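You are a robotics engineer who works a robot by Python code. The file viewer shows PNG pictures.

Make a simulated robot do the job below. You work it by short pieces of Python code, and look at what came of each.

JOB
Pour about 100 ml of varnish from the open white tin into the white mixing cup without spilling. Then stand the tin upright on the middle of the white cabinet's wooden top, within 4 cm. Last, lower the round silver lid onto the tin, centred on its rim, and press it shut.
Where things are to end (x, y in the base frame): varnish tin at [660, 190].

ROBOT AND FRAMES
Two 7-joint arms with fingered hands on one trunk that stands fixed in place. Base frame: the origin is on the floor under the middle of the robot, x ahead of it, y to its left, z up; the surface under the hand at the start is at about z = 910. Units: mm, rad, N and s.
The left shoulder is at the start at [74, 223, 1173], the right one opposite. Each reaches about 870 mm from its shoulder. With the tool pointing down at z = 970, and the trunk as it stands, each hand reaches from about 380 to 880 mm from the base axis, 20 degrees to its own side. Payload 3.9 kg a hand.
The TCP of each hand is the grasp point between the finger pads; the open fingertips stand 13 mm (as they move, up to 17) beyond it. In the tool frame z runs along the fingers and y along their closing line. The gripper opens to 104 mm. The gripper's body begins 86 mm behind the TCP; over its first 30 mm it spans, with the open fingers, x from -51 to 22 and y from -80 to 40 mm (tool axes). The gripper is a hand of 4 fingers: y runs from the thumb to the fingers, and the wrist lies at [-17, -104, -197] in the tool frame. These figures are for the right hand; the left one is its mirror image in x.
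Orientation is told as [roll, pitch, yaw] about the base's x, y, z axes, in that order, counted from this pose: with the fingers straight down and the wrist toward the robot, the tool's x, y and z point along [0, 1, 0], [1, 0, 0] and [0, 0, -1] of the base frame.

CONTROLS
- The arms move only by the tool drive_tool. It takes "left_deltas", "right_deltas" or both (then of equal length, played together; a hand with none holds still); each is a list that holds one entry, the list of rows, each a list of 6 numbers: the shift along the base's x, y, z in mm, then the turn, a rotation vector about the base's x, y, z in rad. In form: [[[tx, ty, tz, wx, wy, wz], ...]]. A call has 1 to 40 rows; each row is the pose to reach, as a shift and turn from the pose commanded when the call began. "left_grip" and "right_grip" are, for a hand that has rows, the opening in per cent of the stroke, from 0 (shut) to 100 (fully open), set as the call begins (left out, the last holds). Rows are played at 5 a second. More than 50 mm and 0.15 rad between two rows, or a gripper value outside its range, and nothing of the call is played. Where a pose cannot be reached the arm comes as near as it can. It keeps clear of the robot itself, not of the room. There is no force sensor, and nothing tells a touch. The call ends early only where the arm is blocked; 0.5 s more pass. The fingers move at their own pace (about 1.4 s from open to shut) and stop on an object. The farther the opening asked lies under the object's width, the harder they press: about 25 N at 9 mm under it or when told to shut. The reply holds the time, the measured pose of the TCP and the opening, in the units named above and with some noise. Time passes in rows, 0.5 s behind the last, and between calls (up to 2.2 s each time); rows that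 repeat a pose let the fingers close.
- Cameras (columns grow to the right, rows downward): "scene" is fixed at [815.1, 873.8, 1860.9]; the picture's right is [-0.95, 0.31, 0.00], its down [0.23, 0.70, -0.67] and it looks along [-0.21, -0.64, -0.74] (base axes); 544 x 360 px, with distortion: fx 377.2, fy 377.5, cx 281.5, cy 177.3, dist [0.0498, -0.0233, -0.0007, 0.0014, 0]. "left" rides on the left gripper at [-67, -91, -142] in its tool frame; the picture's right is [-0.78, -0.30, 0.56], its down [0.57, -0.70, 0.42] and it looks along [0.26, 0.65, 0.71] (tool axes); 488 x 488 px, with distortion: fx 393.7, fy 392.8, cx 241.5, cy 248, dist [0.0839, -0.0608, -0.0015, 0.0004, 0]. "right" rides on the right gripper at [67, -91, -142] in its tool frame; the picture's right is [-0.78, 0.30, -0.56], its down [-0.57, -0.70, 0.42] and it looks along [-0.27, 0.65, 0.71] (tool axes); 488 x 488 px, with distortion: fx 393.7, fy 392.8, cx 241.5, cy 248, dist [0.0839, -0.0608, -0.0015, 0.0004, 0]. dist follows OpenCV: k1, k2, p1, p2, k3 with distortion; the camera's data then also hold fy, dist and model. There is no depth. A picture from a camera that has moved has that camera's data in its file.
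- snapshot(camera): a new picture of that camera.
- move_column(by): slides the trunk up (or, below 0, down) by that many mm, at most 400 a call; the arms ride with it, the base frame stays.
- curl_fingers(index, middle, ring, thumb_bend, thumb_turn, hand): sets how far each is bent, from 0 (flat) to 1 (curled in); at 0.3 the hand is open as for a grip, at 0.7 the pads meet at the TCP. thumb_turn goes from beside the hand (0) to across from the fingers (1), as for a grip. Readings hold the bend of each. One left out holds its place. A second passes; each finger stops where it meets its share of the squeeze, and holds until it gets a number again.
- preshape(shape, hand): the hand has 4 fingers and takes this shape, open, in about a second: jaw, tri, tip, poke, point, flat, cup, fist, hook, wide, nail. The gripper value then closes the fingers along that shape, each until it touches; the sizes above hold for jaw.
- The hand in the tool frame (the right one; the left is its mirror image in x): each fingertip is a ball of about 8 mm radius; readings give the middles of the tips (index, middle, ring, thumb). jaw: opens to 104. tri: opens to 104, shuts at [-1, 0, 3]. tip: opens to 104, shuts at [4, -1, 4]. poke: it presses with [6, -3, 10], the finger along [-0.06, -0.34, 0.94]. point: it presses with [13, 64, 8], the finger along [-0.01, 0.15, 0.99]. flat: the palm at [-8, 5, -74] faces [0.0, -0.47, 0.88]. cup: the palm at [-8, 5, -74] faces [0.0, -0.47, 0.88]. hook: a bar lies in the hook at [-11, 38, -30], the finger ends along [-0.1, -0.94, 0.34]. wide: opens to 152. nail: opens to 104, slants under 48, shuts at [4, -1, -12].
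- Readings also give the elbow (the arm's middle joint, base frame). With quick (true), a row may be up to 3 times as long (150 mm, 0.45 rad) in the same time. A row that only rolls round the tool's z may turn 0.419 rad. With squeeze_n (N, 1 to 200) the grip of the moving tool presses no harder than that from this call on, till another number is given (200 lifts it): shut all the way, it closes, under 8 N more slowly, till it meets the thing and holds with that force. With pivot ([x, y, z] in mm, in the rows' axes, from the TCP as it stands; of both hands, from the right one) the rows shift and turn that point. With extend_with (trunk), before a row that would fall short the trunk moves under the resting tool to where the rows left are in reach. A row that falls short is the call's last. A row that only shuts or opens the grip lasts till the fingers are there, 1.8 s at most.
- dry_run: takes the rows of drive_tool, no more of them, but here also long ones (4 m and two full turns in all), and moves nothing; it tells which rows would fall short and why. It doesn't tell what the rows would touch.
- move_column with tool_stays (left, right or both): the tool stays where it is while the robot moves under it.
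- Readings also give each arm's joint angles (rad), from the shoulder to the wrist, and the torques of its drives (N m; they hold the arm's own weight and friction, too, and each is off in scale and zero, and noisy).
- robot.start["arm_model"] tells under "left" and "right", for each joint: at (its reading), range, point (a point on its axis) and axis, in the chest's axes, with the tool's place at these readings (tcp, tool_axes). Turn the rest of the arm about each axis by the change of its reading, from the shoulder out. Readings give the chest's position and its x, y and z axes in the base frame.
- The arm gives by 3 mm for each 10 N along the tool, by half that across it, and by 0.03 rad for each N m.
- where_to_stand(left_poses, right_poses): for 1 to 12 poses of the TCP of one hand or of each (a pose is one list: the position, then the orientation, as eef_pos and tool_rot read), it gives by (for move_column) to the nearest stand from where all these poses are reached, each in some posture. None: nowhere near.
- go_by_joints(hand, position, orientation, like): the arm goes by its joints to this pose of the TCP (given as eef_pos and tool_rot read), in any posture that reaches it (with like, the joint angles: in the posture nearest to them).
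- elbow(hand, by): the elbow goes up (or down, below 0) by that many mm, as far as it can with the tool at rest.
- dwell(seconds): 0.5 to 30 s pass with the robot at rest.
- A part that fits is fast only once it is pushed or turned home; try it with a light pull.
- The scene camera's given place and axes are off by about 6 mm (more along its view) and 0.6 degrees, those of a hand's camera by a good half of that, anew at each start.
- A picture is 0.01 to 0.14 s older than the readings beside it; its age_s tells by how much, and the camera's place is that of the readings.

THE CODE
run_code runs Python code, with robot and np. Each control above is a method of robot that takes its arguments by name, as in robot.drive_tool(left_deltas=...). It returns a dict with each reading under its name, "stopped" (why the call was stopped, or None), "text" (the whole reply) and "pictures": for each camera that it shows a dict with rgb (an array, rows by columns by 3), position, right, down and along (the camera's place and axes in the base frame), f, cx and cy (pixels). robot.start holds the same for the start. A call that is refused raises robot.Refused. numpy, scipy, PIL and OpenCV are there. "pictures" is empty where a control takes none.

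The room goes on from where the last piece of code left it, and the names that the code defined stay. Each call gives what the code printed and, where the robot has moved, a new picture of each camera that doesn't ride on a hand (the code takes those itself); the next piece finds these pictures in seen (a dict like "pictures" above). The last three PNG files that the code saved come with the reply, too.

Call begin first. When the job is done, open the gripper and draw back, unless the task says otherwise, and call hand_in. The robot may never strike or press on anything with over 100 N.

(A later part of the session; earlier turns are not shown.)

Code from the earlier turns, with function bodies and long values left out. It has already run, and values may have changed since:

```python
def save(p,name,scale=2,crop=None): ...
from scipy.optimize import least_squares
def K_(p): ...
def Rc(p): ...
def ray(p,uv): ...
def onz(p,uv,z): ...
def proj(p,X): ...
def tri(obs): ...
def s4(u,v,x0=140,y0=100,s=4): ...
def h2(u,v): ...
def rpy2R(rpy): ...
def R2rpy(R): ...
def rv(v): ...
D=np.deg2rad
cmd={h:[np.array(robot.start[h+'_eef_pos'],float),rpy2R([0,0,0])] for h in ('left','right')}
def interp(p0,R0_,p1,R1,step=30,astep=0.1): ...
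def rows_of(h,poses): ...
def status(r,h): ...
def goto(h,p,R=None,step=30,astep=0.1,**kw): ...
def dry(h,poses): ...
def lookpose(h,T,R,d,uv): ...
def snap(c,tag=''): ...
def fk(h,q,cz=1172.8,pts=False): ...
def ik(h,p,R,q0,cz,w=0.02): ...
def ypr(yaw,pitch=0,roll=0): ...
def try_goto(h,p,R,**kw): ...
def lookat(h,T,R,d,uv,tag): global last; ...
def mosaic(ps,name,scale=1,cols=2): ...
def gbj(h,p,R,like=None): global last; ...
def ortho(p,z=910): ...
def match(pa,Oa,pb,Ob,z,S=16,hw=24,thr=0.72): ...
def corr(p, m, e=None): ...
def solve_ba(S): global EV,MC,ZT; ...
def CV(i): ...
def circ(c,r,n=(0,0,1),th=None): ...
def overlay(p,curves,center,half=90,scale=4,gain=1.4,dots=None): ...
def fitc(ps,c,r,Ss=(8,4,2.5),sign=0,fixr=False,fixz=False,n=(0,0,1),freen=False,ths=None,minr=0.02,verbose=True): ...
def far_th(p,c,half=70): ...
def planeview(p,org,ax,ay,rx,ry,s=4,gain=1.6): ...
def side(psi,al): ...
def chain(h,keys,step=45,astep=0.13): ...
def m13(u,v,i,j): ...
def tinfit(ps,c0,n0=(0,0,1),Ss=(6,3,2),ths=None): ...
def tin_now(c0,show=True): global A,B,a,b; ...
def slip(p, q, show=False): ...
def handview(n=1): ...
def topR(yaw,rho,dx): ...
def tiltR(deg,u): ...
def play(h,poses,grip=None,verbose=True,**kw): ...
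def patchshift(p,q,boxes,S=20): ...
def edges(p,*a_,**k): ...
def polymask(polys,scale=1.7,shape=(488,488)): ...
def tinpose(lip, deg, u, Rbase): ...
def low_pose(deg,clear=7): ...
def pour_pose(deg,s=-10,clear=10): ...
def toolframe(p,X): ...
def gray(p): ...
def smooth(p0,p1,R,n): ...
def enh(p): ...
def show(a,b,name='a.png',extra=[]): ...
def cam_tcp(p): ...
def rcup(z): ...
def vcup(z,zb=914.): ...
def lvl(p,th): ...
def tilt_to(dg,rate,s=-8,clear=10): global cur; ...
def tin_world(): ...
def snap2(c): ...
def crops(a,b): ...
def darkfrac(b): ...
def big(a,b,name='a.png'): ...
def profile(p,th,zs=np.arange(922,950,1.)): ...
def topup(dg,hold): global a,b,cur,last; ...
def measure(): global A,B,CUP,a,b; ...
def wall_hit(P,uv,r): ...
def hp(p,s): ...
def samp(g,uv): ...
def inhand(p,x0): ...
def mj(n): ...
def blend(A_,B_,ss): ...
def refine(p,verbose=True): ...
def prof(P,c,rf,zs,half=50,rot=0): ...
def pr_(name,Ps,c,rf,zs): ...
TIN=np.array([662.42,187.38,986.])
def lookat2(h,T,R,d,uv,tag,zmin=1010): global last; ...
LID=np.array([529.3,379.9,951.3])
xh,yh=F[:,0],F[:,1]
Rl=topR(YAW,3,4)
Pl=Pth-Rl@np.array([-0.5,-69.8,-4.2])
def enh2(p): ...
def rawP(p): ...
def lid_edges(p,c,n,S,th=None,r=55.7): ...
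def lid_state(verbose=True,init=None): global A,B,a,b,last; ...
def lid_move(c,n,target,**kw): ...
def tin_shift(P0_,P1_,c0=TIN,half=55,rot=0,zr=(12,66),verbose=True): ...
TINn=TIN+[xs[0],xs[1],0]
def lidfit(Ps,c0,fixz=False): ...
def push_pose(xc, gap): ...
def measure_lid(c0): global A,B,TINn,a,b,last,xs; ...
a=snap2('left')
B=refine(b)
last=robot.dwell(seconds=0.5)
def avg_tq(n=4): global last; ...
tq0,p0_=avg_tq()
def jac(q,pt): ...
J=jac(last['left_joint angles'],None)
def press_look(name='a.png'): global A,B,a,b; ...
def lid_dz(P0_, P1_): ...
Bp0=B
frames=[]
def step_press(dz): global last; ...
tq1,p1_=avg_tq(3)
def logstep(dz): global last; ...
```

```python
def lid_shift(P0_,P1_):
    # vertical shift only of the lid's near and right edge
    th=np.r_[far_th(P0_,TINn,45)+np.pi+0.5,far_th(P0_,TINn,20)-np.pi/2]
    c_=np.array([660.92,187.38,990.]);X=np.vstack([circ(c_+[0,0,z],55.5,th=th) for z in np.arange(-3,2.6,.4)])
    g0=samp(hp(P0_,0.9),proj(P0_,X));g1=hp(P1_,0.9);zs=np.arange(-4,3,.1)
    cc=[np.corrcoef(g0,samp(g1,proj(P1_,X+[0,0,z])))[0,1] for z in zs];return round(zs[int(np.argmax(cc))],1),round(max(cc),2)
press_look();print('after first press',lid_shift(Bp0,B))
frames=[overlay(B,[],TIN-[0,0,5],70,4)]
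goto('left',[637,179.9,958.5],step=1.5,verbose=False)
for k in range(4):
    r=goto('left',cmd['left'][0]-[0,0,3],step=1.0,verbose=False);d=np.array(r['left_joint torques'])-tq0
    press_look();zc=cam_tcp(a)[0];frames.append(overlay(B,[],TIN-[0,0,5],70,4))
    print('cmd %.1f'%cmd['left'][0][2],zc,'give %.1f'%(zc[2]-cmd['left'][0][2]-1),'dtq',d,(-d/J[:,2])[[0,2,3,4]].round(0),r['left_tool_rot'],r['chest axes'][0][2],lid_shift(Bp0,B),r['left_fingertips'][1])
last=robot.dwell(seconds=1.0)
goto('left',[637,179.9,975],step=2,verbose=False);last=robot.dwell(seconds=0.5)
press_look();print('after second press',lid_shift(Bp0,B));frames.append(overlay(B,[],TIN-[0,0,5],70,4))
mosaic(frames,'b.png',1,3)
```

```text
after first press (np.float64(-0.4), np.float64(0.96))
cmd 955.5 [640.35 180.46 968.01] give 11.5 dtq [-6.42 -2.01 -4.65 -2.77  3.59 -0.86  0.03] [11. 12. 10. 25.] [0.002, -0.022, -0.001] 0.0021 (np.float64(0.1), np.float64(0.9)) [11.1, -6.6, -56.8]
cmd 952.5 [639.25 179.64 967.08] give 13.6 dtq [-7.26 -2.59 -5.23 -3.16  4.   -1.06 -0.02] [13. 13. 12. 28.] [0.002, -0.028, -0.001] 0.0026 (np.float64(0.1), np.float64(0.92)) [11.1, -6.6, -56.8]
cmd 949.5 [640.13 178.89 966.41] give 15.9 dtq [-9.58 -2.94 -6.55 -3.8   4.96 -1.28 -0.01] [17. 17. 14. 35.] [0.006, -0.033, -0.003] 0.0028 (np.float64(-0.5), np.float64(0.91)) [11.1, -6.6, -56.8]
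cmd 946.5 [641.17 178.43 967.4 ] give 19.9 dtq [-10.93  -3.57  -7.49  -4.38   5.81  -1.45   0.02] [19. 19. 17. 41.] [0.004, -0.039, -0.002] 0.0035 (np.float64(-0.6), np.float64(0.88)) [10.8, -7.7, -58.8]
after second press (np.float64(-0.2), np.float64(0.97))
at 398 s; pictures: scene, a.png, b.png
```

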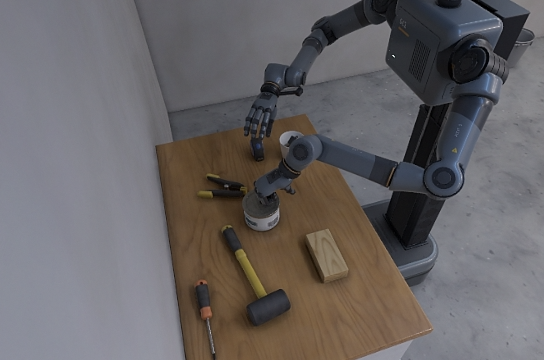

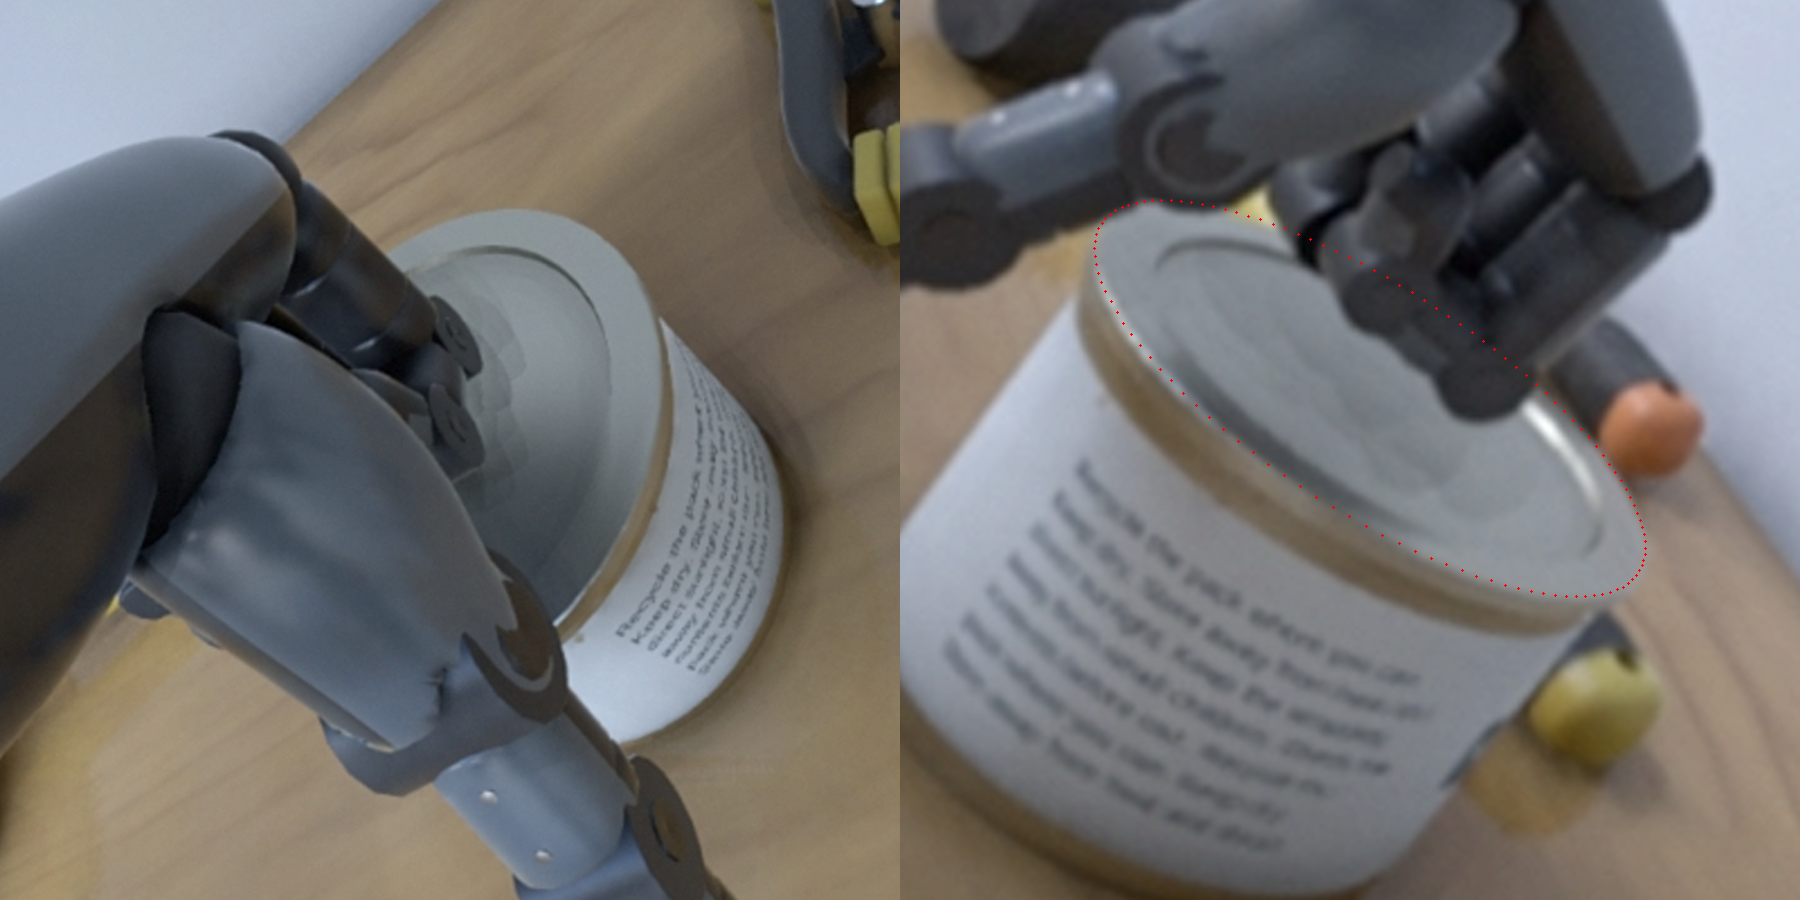

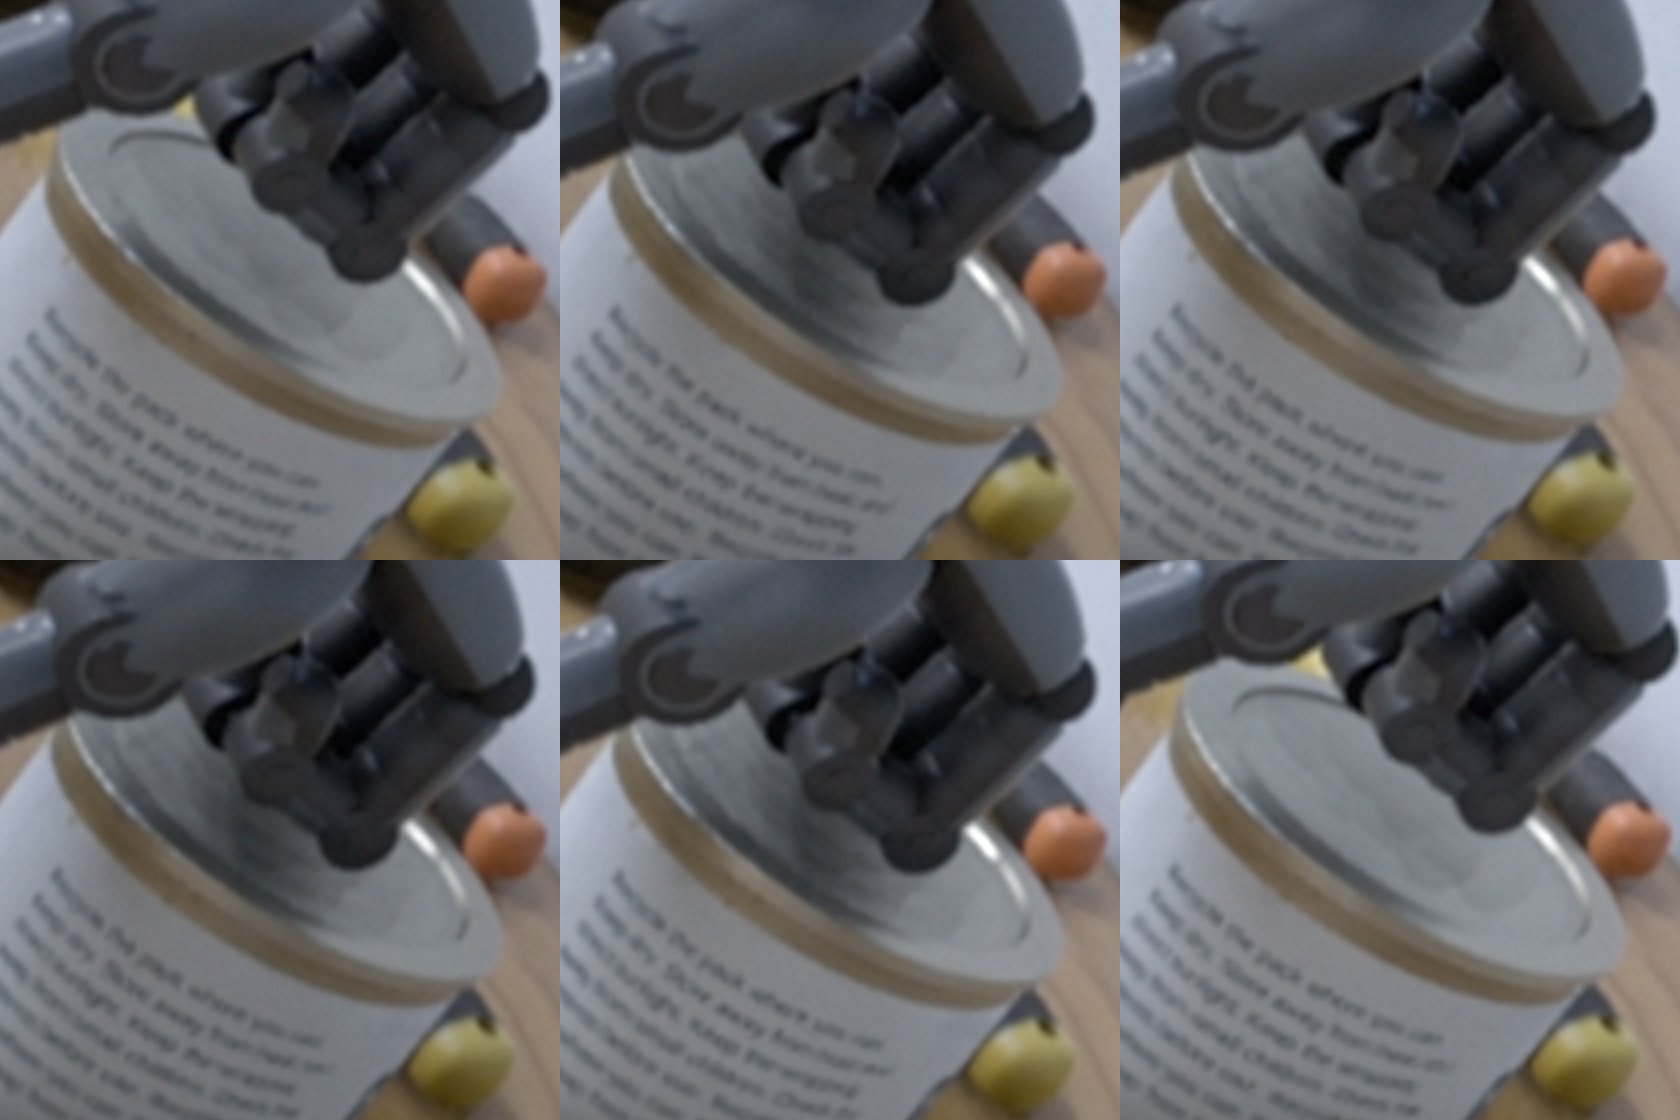

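```python
r=goto('left',[637,179.9,1050],step=20)
press_look()
print(last['left_eef_pos'],last['left_fingertips'])
```

```text
left t 398.8 pos [ 637.3  179.9 1052.1] rot [-0.001, 0.0, -0.001] open 72.8 err [0.3 0.  2.1] rerr [-0.001, 0.0, -0.001] stopped None
[637.3, 179.9, 1052.1] [[-7.7, -5.3, -56.5], [10.9, -6.4, -55.6], [30.1, -10.1, -60.7], [-6.8, -77.7, -7.2]]
at 399 s; pictures: scene, a.png
```

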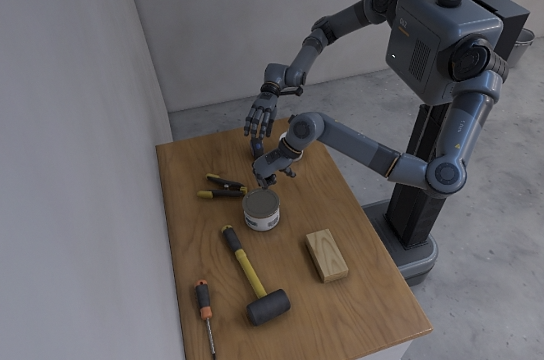

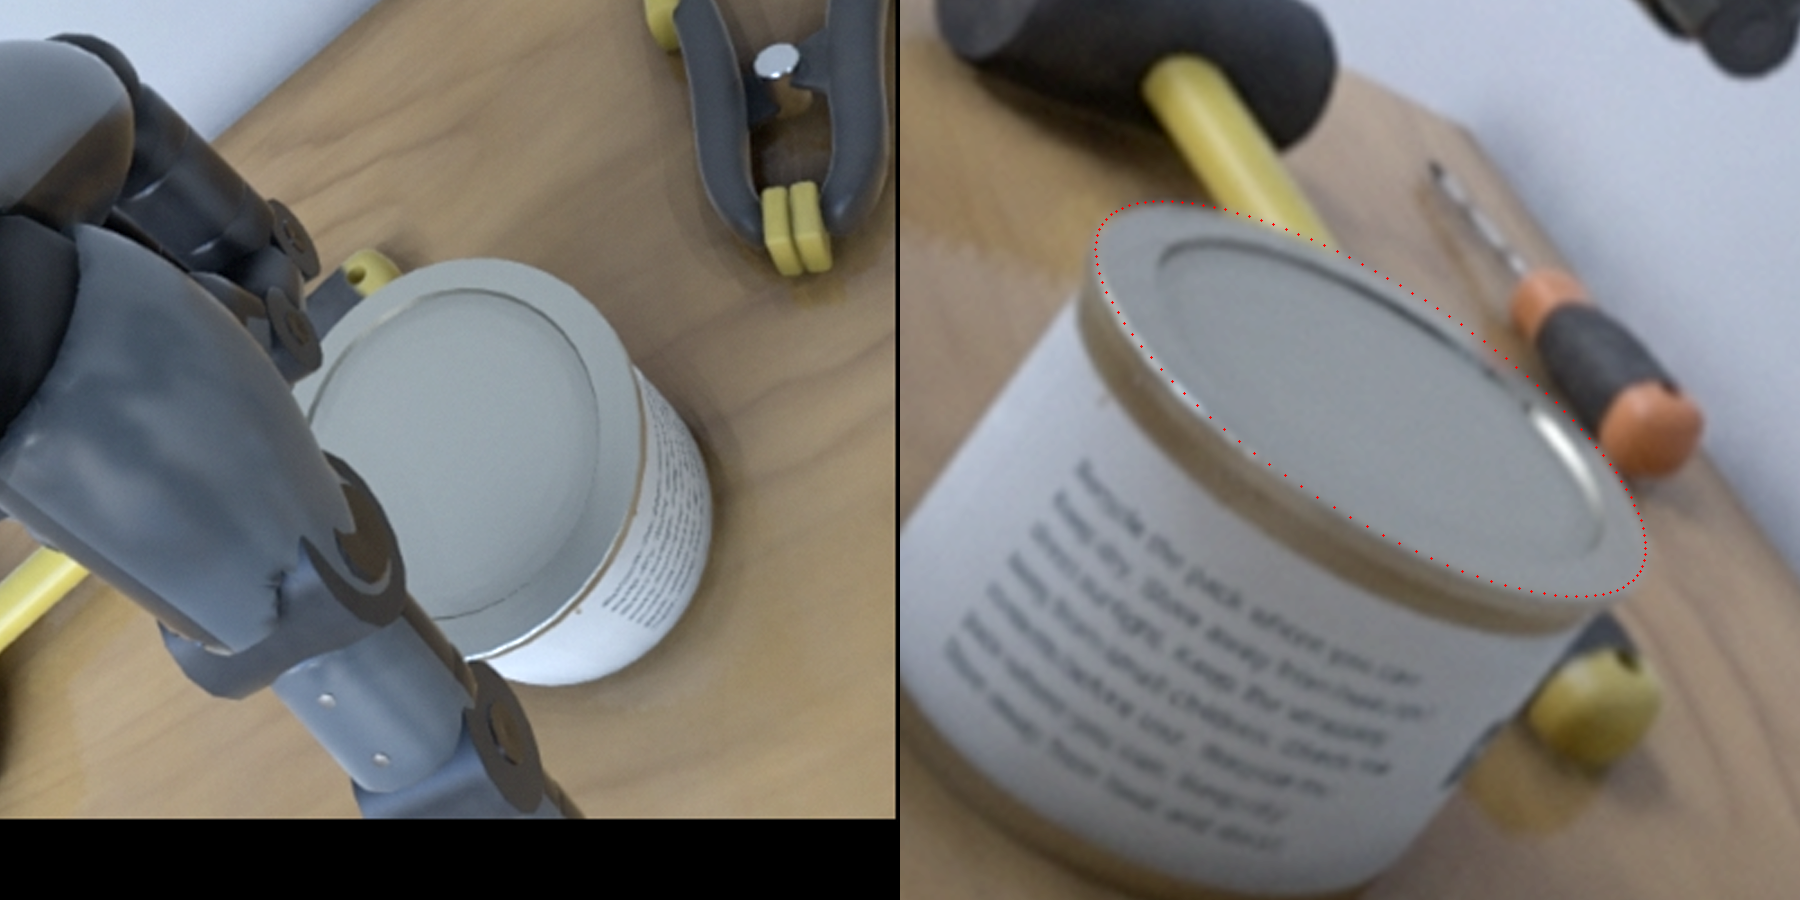

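```python
r=goto('left',[650,184,1065],step=20,verbose=False)
last=robot.preshape(shape='wide',hand='left')
r=play('left',[tuple(cmd['left'])]*3,grip=81)
Rn=topR(0,3,-6);ft=np.array(last['left_fingertips']);mid=Rn@((ft[0]+ft[1])/2)
print(ft,last['left_opening'])
pp=push_pose(660.9,7);print(pp)
for f_ in ft: 
    w=pp+Rn@f_;print(w.round(1),'radial',np.hypot(w[0]-660.9,w[1]-187.4).round(1))
r=goto('left',pp+[0,0,45],Rn,step=15)
c0=measure_lid([660.9,187.4])
```

```text
left t 402.0 pos [ 650.6  185.5 1065.7] rot [-0.001, 0.0, -0.001] open 122.0 err [0.6 1.5 0.7] rerr [-0.001, 0.0, -0.001] stopped None
[[-13.3  69.4  -2.7]
 [ 10.5  69.1  -2.6]
 [ 35.8  70.4  -4.5]
 [ -0.4 -70.2  -3.5]] 122.0
[661.24 188.39 981.89]
[730.4 174.7 986.8] radial 70.7
[730.1 198.4 989.2] radial 70.0
[731.2 223.3 993.8] radial 79.0
[591.  187.8 981.7] radial 70.0
left t 403.0 pos [ 661.6  188.5 1027.5] rot [0.104, -0.049, -0.002] open 123.0 err [0.36 0.11 0.61] rerr [-0.001, 0.003, 0.001] stopped None
tin [661.1  186.64] lid [660.76 185.98] offset [-0.34 -0.66] free z [660.98 185.97 989.71] [-0.12 -0.67]
at 404 s; pictures: scene, a.png
```

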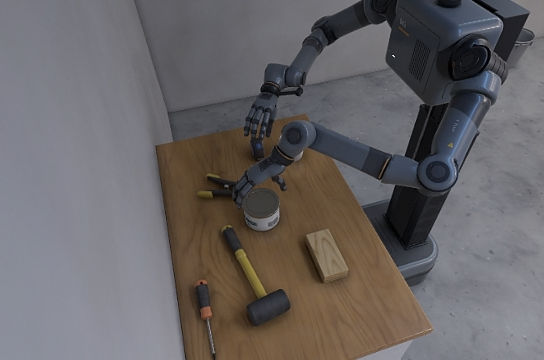

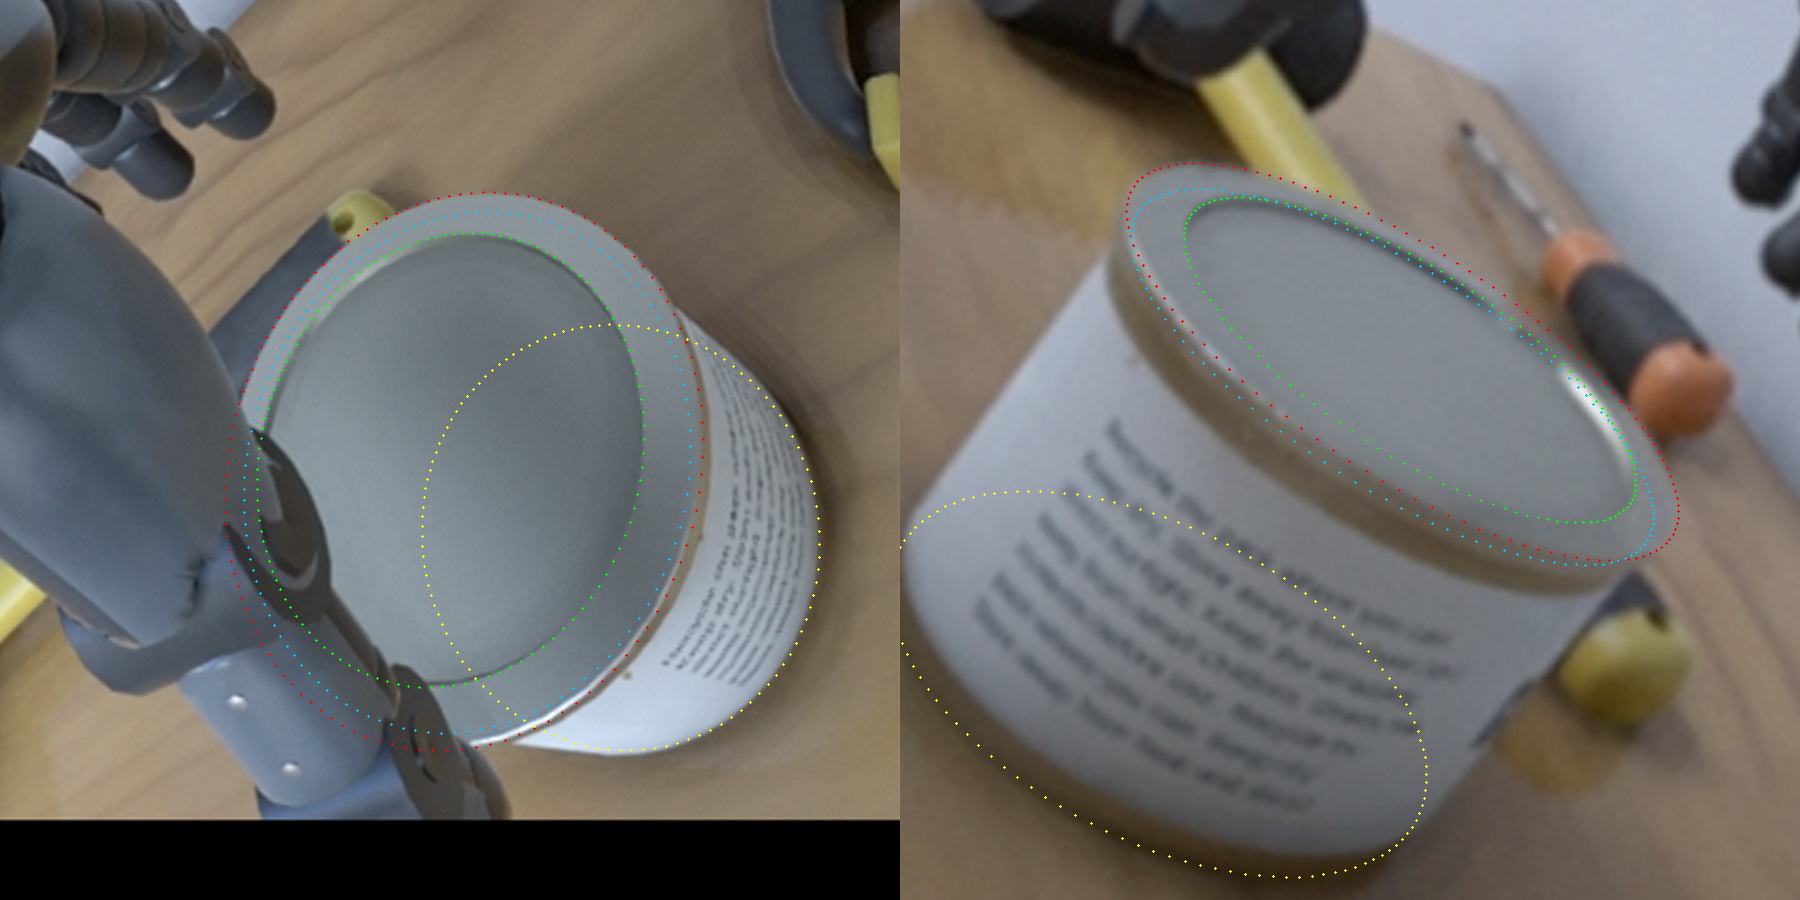

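```python
def lid_xy(P0_,P1_,c_=np.array([660.92,187.38,990.])):
    thn=far_th(P0_,TINn,75)+np.pi
    thf=far_th(P0_,TINn,50)
    X=np.vstack([circ(c_,r_,th=thf) for r_ in np.arange(41,51,.5)]+[circ(c_,r_,th=thn) for r_ in np.arange(52,57,.4)]+[circ(c_,r_,th=far_th(P0_,TINn,25)+np.pi/2) for r_ in np.arange(42,60,.5)])
    x=np.zeros(2)
    for s in (2,1,0.8):
        g0=samp(hp(P0_,s),proj(P0_,X));g1=hp(P1_,s)
        x=least_squares(lambda x: samp(g1,proj(P1_,X+[x[0],x[1],0]))-g0,x,loss='soft_l1',f_scale=0.03,jac='3-point').x
    return x
Bn0=B
r=goto('left',push_pose(660.9,7),Rn,step=12)
Bs=[]
for gap in (7,4,2.5,1.2,0):
    if gap!=7: r=goto('left',push_pose(660.9,gap),Rn,step=2,verbose=False)
    b=snap2('right');B=refine(b,False);Bs.append(B)
    ts=tin_shift(Bn0,B,c0=TINn,half=70,zr=(16,70),verbose=False);ls=lid_xy(Bn0,B)
    print(gap,last['left_eef_pos'],'tin',ts.round(2),'lid',ls.round(2))
    if np.hypot(*ls)>1.6: break
a=snap2('left');A=refine(a,False)
mosaic([overlay(A,[],TIN-[0,0,10],200,2.25),overlay(B,[circ([660.92,187.38,990.0],55.75)],TIN-[0,0,20],100,4.5)],'a.png')
```

```text
left t 404.8 pos [661.4 188.9 981. ] rot [0.102, -0.049, -0.002] open 123.0 err [ 0.16  0.4  -0.89] rerr [-0.003, 0.003, 0.001] stopped None
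7 [661.4, 188.9, 981.0] tin [ 0.03  0.01 -0.04] lid [30.21 -9.66]
at 405 s; pictures: scene, a.png
```

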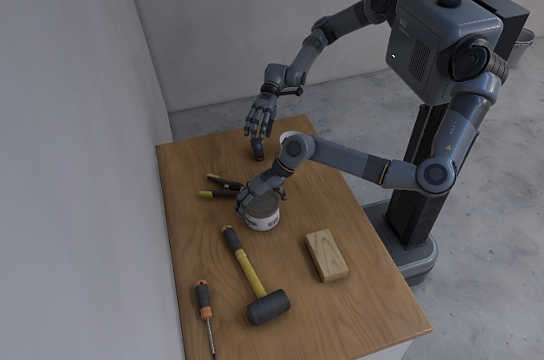

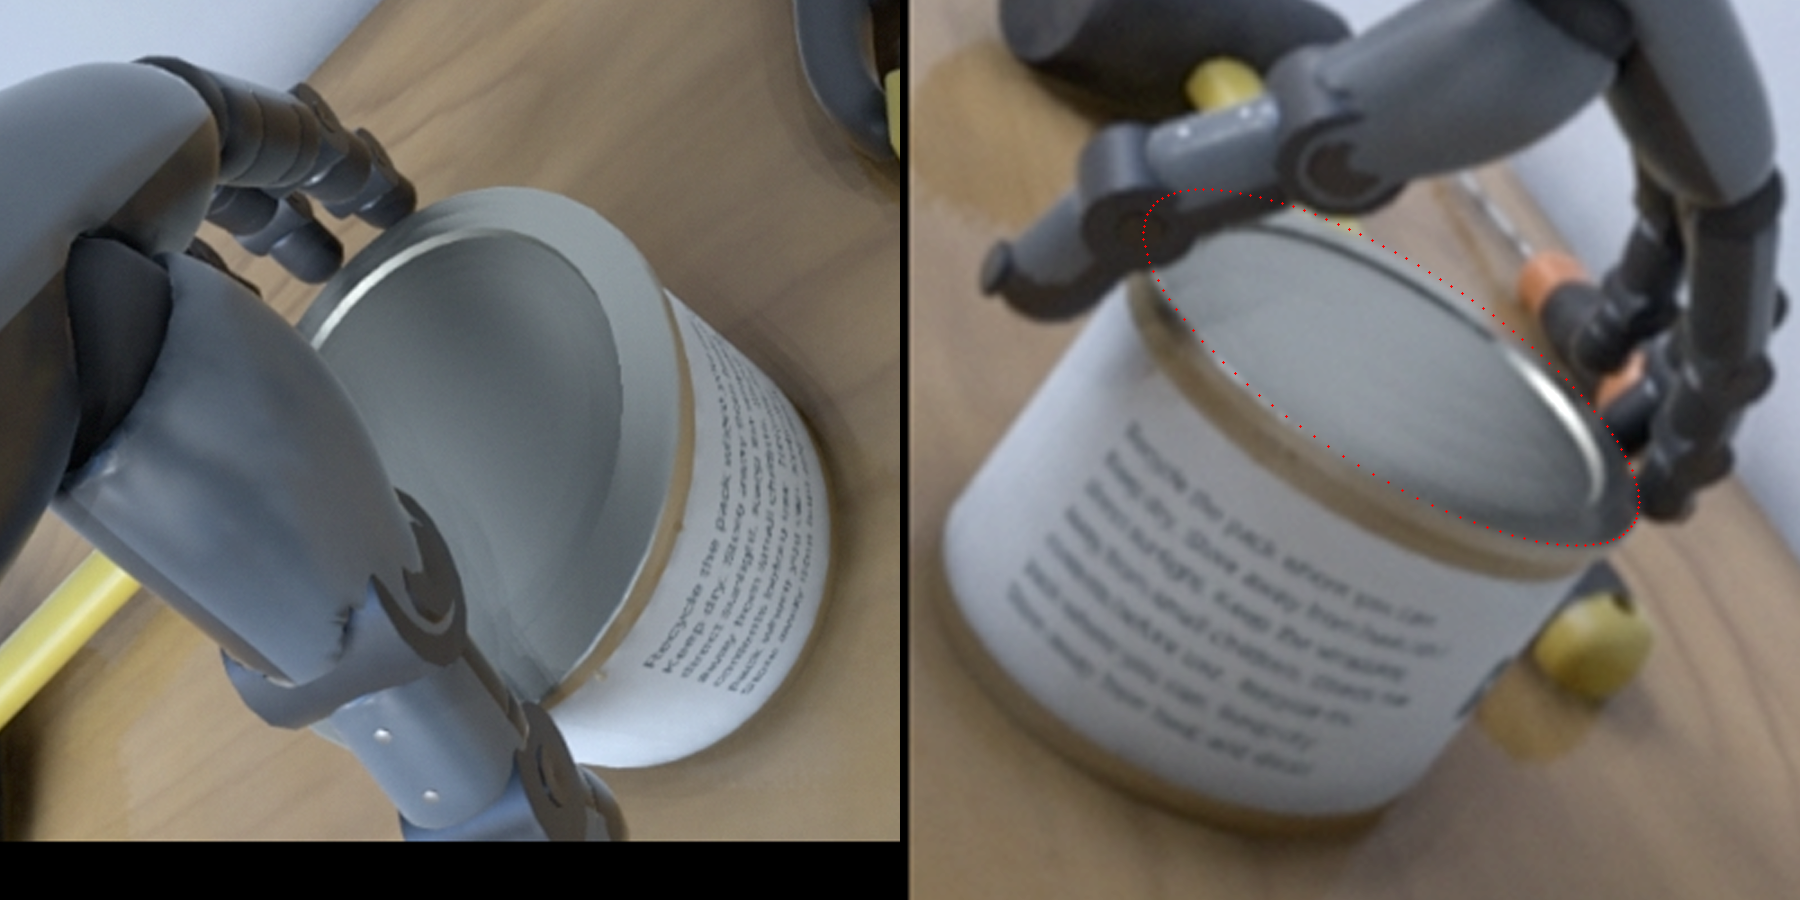

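```python
Bn1=Bs[0]
def lid_x(P0_,P1_,c_=np.array([660.92,187.38,990.])):
    th=np.linspace(D(-15),D(75),90)
    X=np.vstack([circ(c_,r_,th=th) for r_ in np.arange(41,51,.5)])
    g0=samp(hp(P0_,1),proj(P0_,X));g1=hp(P1_,1);xs_=np.arange(-6,4,.1)
    cc=[np.corrcoef(g0,samp(g1,proj(P1_,X+[x,0,0])))[0,1] for x in xs_];return round(xs_[int(np.argmax(cc))],1),round(max(cc),2)
for gap in (4,2.5,1.2,0):
    r=goto('left',push_pose(660.9,gap),Rn,step=2,verbose=False)
    b=snap2('right');B=refine(b,False);Bs.append(B)
    ts=tin_shift(Bn1,B,c0=TINn,half=70,zr=(20,70),verbose=False);ls=lid_x(Bn1,B)
    print(gap,last['left_eef_pos'],'tin',ts.round(2),'lid',ls)
    if abs(ls[0])>1.5: break
a=snap2('left');A=refine(a,False)
mosaic([overlay(A,[],TIN-[0,0,10],200,2.25),overlay(B,[circ([660.92,187.38,990.0],55.75)],TIN-[0,0,20],100,4.5)],'a.png')
```

```text
4 [657.1, 188.3, 981.9] tin [-0.02  0.15  0.04] lid (np.float64(-0.0), np.float64(1.0))
2.5 [657.4, 188.2, 980.2] tin [-0.02  0.23  0.07] lid (np.float64(-0.0), np.float64(0.99))
1.2 [655.9, 188.3, 982.6] tin [-0.04  0.14  0.03] lid (np.float64(-0.0), np.float64(1.0))
0 [654.8, 188.5, 981.5] tin [-0.08  0.09  0.07] lid (np.float64(-0.0), np.float64(0.99))
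at 407 s; pictures: scene, a.png
```

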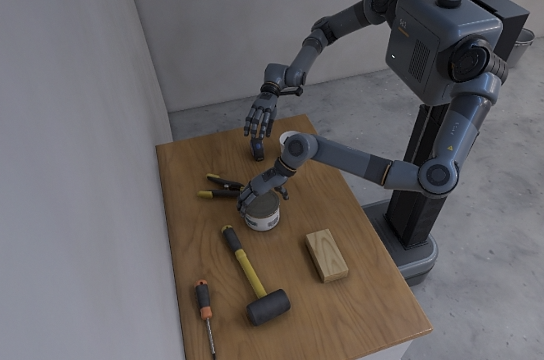

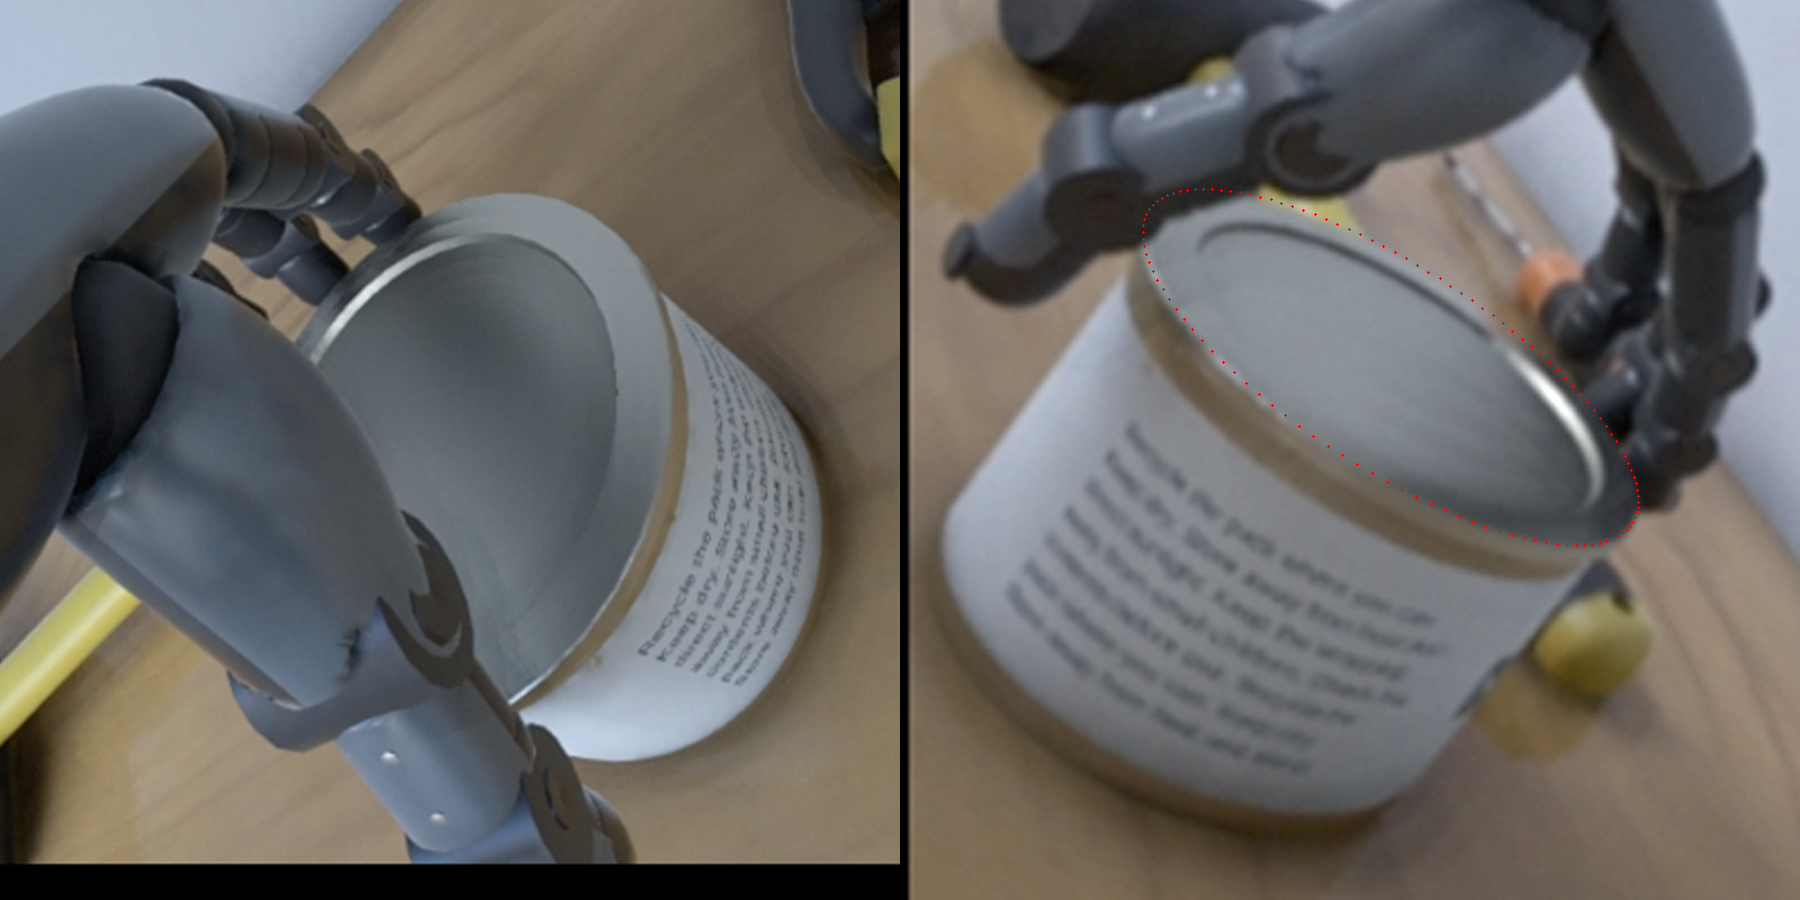

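```python
for gap in (-1.2,-2.4,-3.6,-4.8,-6):
    r=goto('left',push_pose(660.9,gap),Rn,step=2,verbose=False)
    b=snap2('right');B=refine(b,False);Bs.append(B)
    ts=tin_shift(Bn1,B,c0=TINn,half=70,zr=(20,70),verbose=False);ls=lid_x(Bn1,B)
    print(gap,last['left_eef_pos'],'tin',ts.round(2),'lid',ls,last['left_fingertips'][:2])
    if abs(ls[0])>1.5: break
a=snap2('left');A=refine(a,False)
mosaic([overlay(A,[],TIN-[0,0,10],200,2.25),overlay(B,[circ([660.92,187.38,990.0],55.75)],TIN-[0,0,20],100,4.5)],'a.png')
```

```text
-1.2 [653.2, 189.4, 981.2] tin [-1.09  0.39  0.11] lid (np.float64(-1.0), np.float64(0.99)) [[-12.5, 69.2, -3.1], [10.5, 69.1, -2.6]]
-2.4 [652.8, 189.4, 981.1] tin [-2.05  0.39  0.01] lid (np.float64(-2.1), np.float64(0.98)) [[-12.5, 69.2, -3.1], [10.5, 69.1, -2.6]]
at 409 s; pictures: scene, a.png
```

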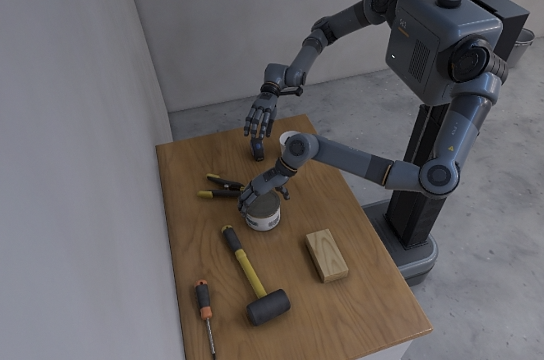

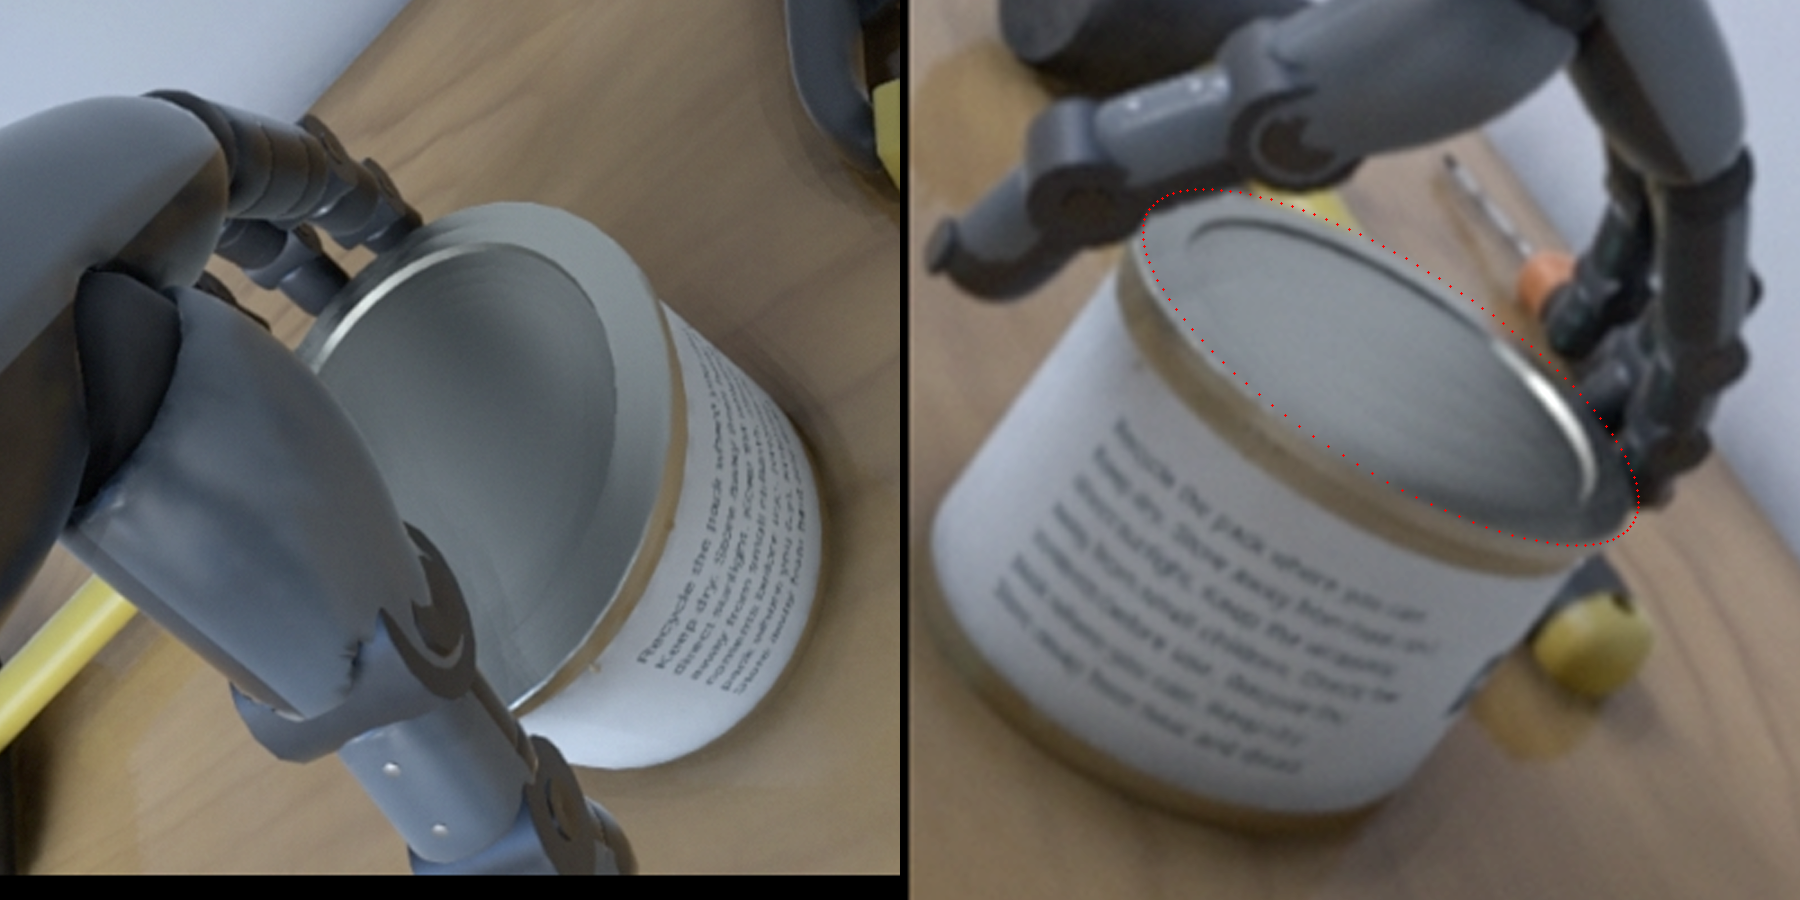

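```python
r=goto('left',push_pose(658.9,7),Rn,step=3)
import linecache
ks=[k for k in linecache.cache if isinstance(linecache.cache[k],tuple) and len(linecache.cache[k])>2 and any('topR(0,3,4)' in l or '0.52' in l for l in linecache.cache[k][2]) and not k.startswith('/')]
print(ks)
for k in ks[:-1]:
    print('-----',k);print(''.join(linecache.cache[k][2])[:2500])
```

```text
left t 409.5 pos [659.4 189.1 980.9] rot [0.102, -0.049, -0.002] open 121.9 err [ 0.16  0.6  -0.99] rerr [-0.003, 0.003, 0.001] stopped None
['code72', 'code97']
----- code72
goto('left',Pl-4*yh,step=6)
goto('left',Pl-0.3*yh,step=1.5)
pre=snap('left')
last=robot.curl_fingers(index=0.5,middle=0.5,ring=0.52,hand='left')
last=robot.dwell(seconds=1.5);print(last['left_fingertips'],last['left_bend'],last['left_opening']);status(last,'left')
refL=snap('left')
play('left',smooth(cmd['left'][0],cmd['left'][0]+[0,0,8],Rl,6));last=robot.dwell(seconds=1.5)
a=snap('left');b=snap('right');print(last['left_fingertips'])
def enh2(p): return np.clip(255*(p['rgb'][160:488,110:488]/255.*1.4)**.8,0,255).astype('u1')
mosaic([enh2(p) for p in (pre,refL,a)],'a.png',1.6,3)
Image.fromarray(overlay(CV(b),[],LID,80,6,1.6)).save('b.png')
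at 409 s; pictures: scene
```

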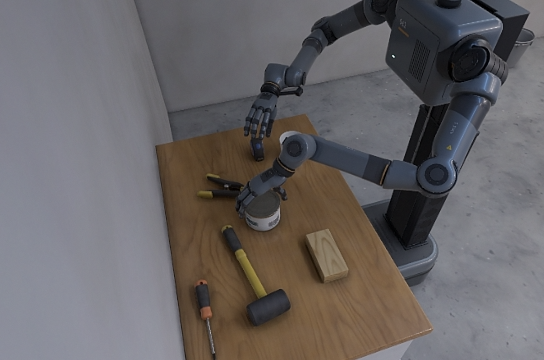

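```python
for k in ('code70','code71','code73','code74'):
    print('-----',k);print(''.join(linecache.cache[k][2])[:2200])
print(Pl,LID,Rl,yh)
```

```text
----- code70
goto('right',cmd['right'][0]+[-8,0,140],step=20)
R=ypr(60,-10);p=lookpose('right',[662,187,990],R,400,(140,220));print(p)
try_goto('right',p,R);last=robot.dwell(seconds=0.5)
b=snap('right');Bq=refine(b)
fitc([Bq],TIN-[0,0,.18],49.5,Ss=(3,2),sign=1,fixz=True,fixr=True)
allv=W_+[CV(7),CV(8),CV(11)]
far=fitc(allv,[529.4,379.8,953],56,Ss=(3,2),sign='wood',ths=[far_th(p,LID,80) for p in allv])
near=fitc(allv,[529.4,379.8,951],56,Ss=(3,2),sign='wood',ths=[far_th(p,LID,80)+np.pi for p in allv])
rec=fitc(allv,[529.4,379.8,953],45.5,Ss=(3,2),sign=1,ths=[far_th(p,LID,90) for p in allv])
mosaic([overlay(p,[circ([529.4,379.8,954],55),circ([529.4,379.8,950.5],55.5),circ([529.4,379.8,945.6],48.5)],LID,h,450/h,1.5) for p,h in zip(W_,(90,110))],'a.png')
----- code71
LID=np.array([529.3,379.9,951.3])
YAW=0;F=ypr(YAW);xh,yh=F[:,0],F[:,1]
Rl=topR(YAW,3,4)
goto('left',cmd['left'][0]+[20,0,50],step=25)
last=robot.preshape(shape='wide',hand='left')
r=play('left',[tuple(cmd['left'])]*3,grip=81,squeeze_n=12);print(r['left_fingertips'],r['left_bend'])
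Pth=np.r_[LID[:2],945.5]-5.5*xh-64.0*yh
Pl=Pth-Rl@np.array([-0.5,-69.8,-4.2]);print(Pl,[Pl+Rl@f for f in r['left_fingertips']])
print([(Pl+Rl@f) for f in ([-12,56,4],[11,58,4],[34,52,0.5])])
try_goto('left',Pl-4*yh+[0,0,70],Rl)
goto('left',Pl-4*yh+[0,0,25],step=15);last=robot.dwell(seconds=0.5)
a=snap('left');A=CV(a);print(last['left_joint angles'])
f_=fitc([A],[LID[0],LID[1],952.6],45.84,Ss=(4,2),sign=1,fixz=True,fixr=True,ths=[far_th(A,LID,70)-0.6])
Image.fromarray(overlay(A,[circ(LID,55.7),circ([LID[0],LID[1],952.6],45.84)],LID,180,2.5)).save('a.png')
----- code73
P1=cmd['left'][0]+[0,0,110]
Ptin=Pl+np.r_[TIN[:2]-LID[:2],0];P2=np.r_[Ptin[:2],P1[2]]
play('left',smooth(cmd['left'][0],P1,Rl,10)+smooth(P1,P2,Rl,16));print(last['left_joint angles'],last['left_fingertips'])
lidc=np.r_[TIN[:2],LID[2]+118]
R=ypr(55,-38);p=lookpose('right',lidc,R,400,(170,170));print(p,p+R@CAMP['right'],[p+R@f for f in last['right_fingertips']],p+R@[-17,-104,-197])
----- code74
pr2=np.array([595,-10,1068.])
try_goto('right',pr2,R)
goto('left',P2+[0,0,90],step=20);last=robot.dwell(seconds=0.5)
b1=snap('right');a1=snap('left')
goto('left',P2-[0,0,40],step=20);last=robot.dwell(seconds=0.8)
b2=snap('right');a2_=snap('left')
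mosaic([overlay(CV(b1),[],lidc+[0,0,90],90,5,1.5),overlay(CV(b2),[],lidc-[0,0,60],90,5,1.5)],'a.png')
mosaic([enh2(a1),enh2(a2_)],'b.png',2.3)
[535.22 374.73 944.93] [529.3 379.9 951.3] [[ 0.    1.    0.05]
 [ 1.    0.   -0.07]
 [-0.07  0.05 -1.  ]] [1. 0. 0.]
at 409 s; pictures: none, as the robot has not moved
```

```python
Pg=Pl+np.array([658.8-529.3,186.8-379.9,987.8-951.3+3]);print(Pg)
goto('left',cmd['left'][0]+[0,0,30],Rn,step=10,verbose=False)
goto('left',Pg-4*yh+[0,0,28],Rl,step=10,verbose=False)
r=play('left',[tuple(cmd['left'])]*2,grip=81,squeeze_n=12,verbose=False)
goto('left',Pg-4*yh,step=7)
Bq0=refine(snap2('right'),False)
goto('left',Pg-0.3*yh,step=1.5)
last=robot.curl_fingers(index=0.5,middle=0.5,ring=0.52,hand='left')
last=robot.dwell(seconds=1.0);print(last['left_fingertips'],last['left_bend'],last['left_opening'])
for f_ in last['left_fingertips']:
    w=np.array(last['left_eef_pos'])+Rl@f_;print(w.round(1),'radial',np.hypot(w[0]-658.8,w[1]-186.8).round(1))
Bq1=refine(snap2('right'),False);Aq1=refine(snap2('left'),False)
print(tin_shift(Bq0,Bq1,c0=TINn-[2,0,0],half=70,zr=(20,70),verbose=False))
mosaic([overlay(Aq1,[],TIN-[0,0,10],200,2.25),overlay(Bq1,[],TIN-[0,0,20],100,4.5)],'a.png')
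```

```text
[664.72 181.63 984.43]
left t 413.3 pos [660.2 181.5 983.2] rot [-0.067, -0.053, 0.004] open 121.8 err [-0.52 -0.13 -1.23] rerr [0.003, -0.001, 0.002] stopped None
left t 414.1 pos [663.4 181.  984.3] rot [-0.067, -0.053, 0.004] open 121.8 err [-1.02 -0.63 -0.13] rerr [0.003, -0.001, 0.002] stopped None
[[-11.3, 50.3, 2.8], [10.4, 52.0, 1.2], [33.2, 44.3, 1.4], [-2.2, -70.0, -4.1]] [0.38, 0.37, 0.42, 0.0, 0.96] 105.8
[713.7 169.9 984.9] radial 57.4
[715.3 191.7 985.1] radial 56.7
[707.7 214.4 982.9] radial 56.1
[593.2 179.3 984.9] radial 66.1
[-3.87  0.03  0.47]
at 416 s; pictures: scene, a.png
```

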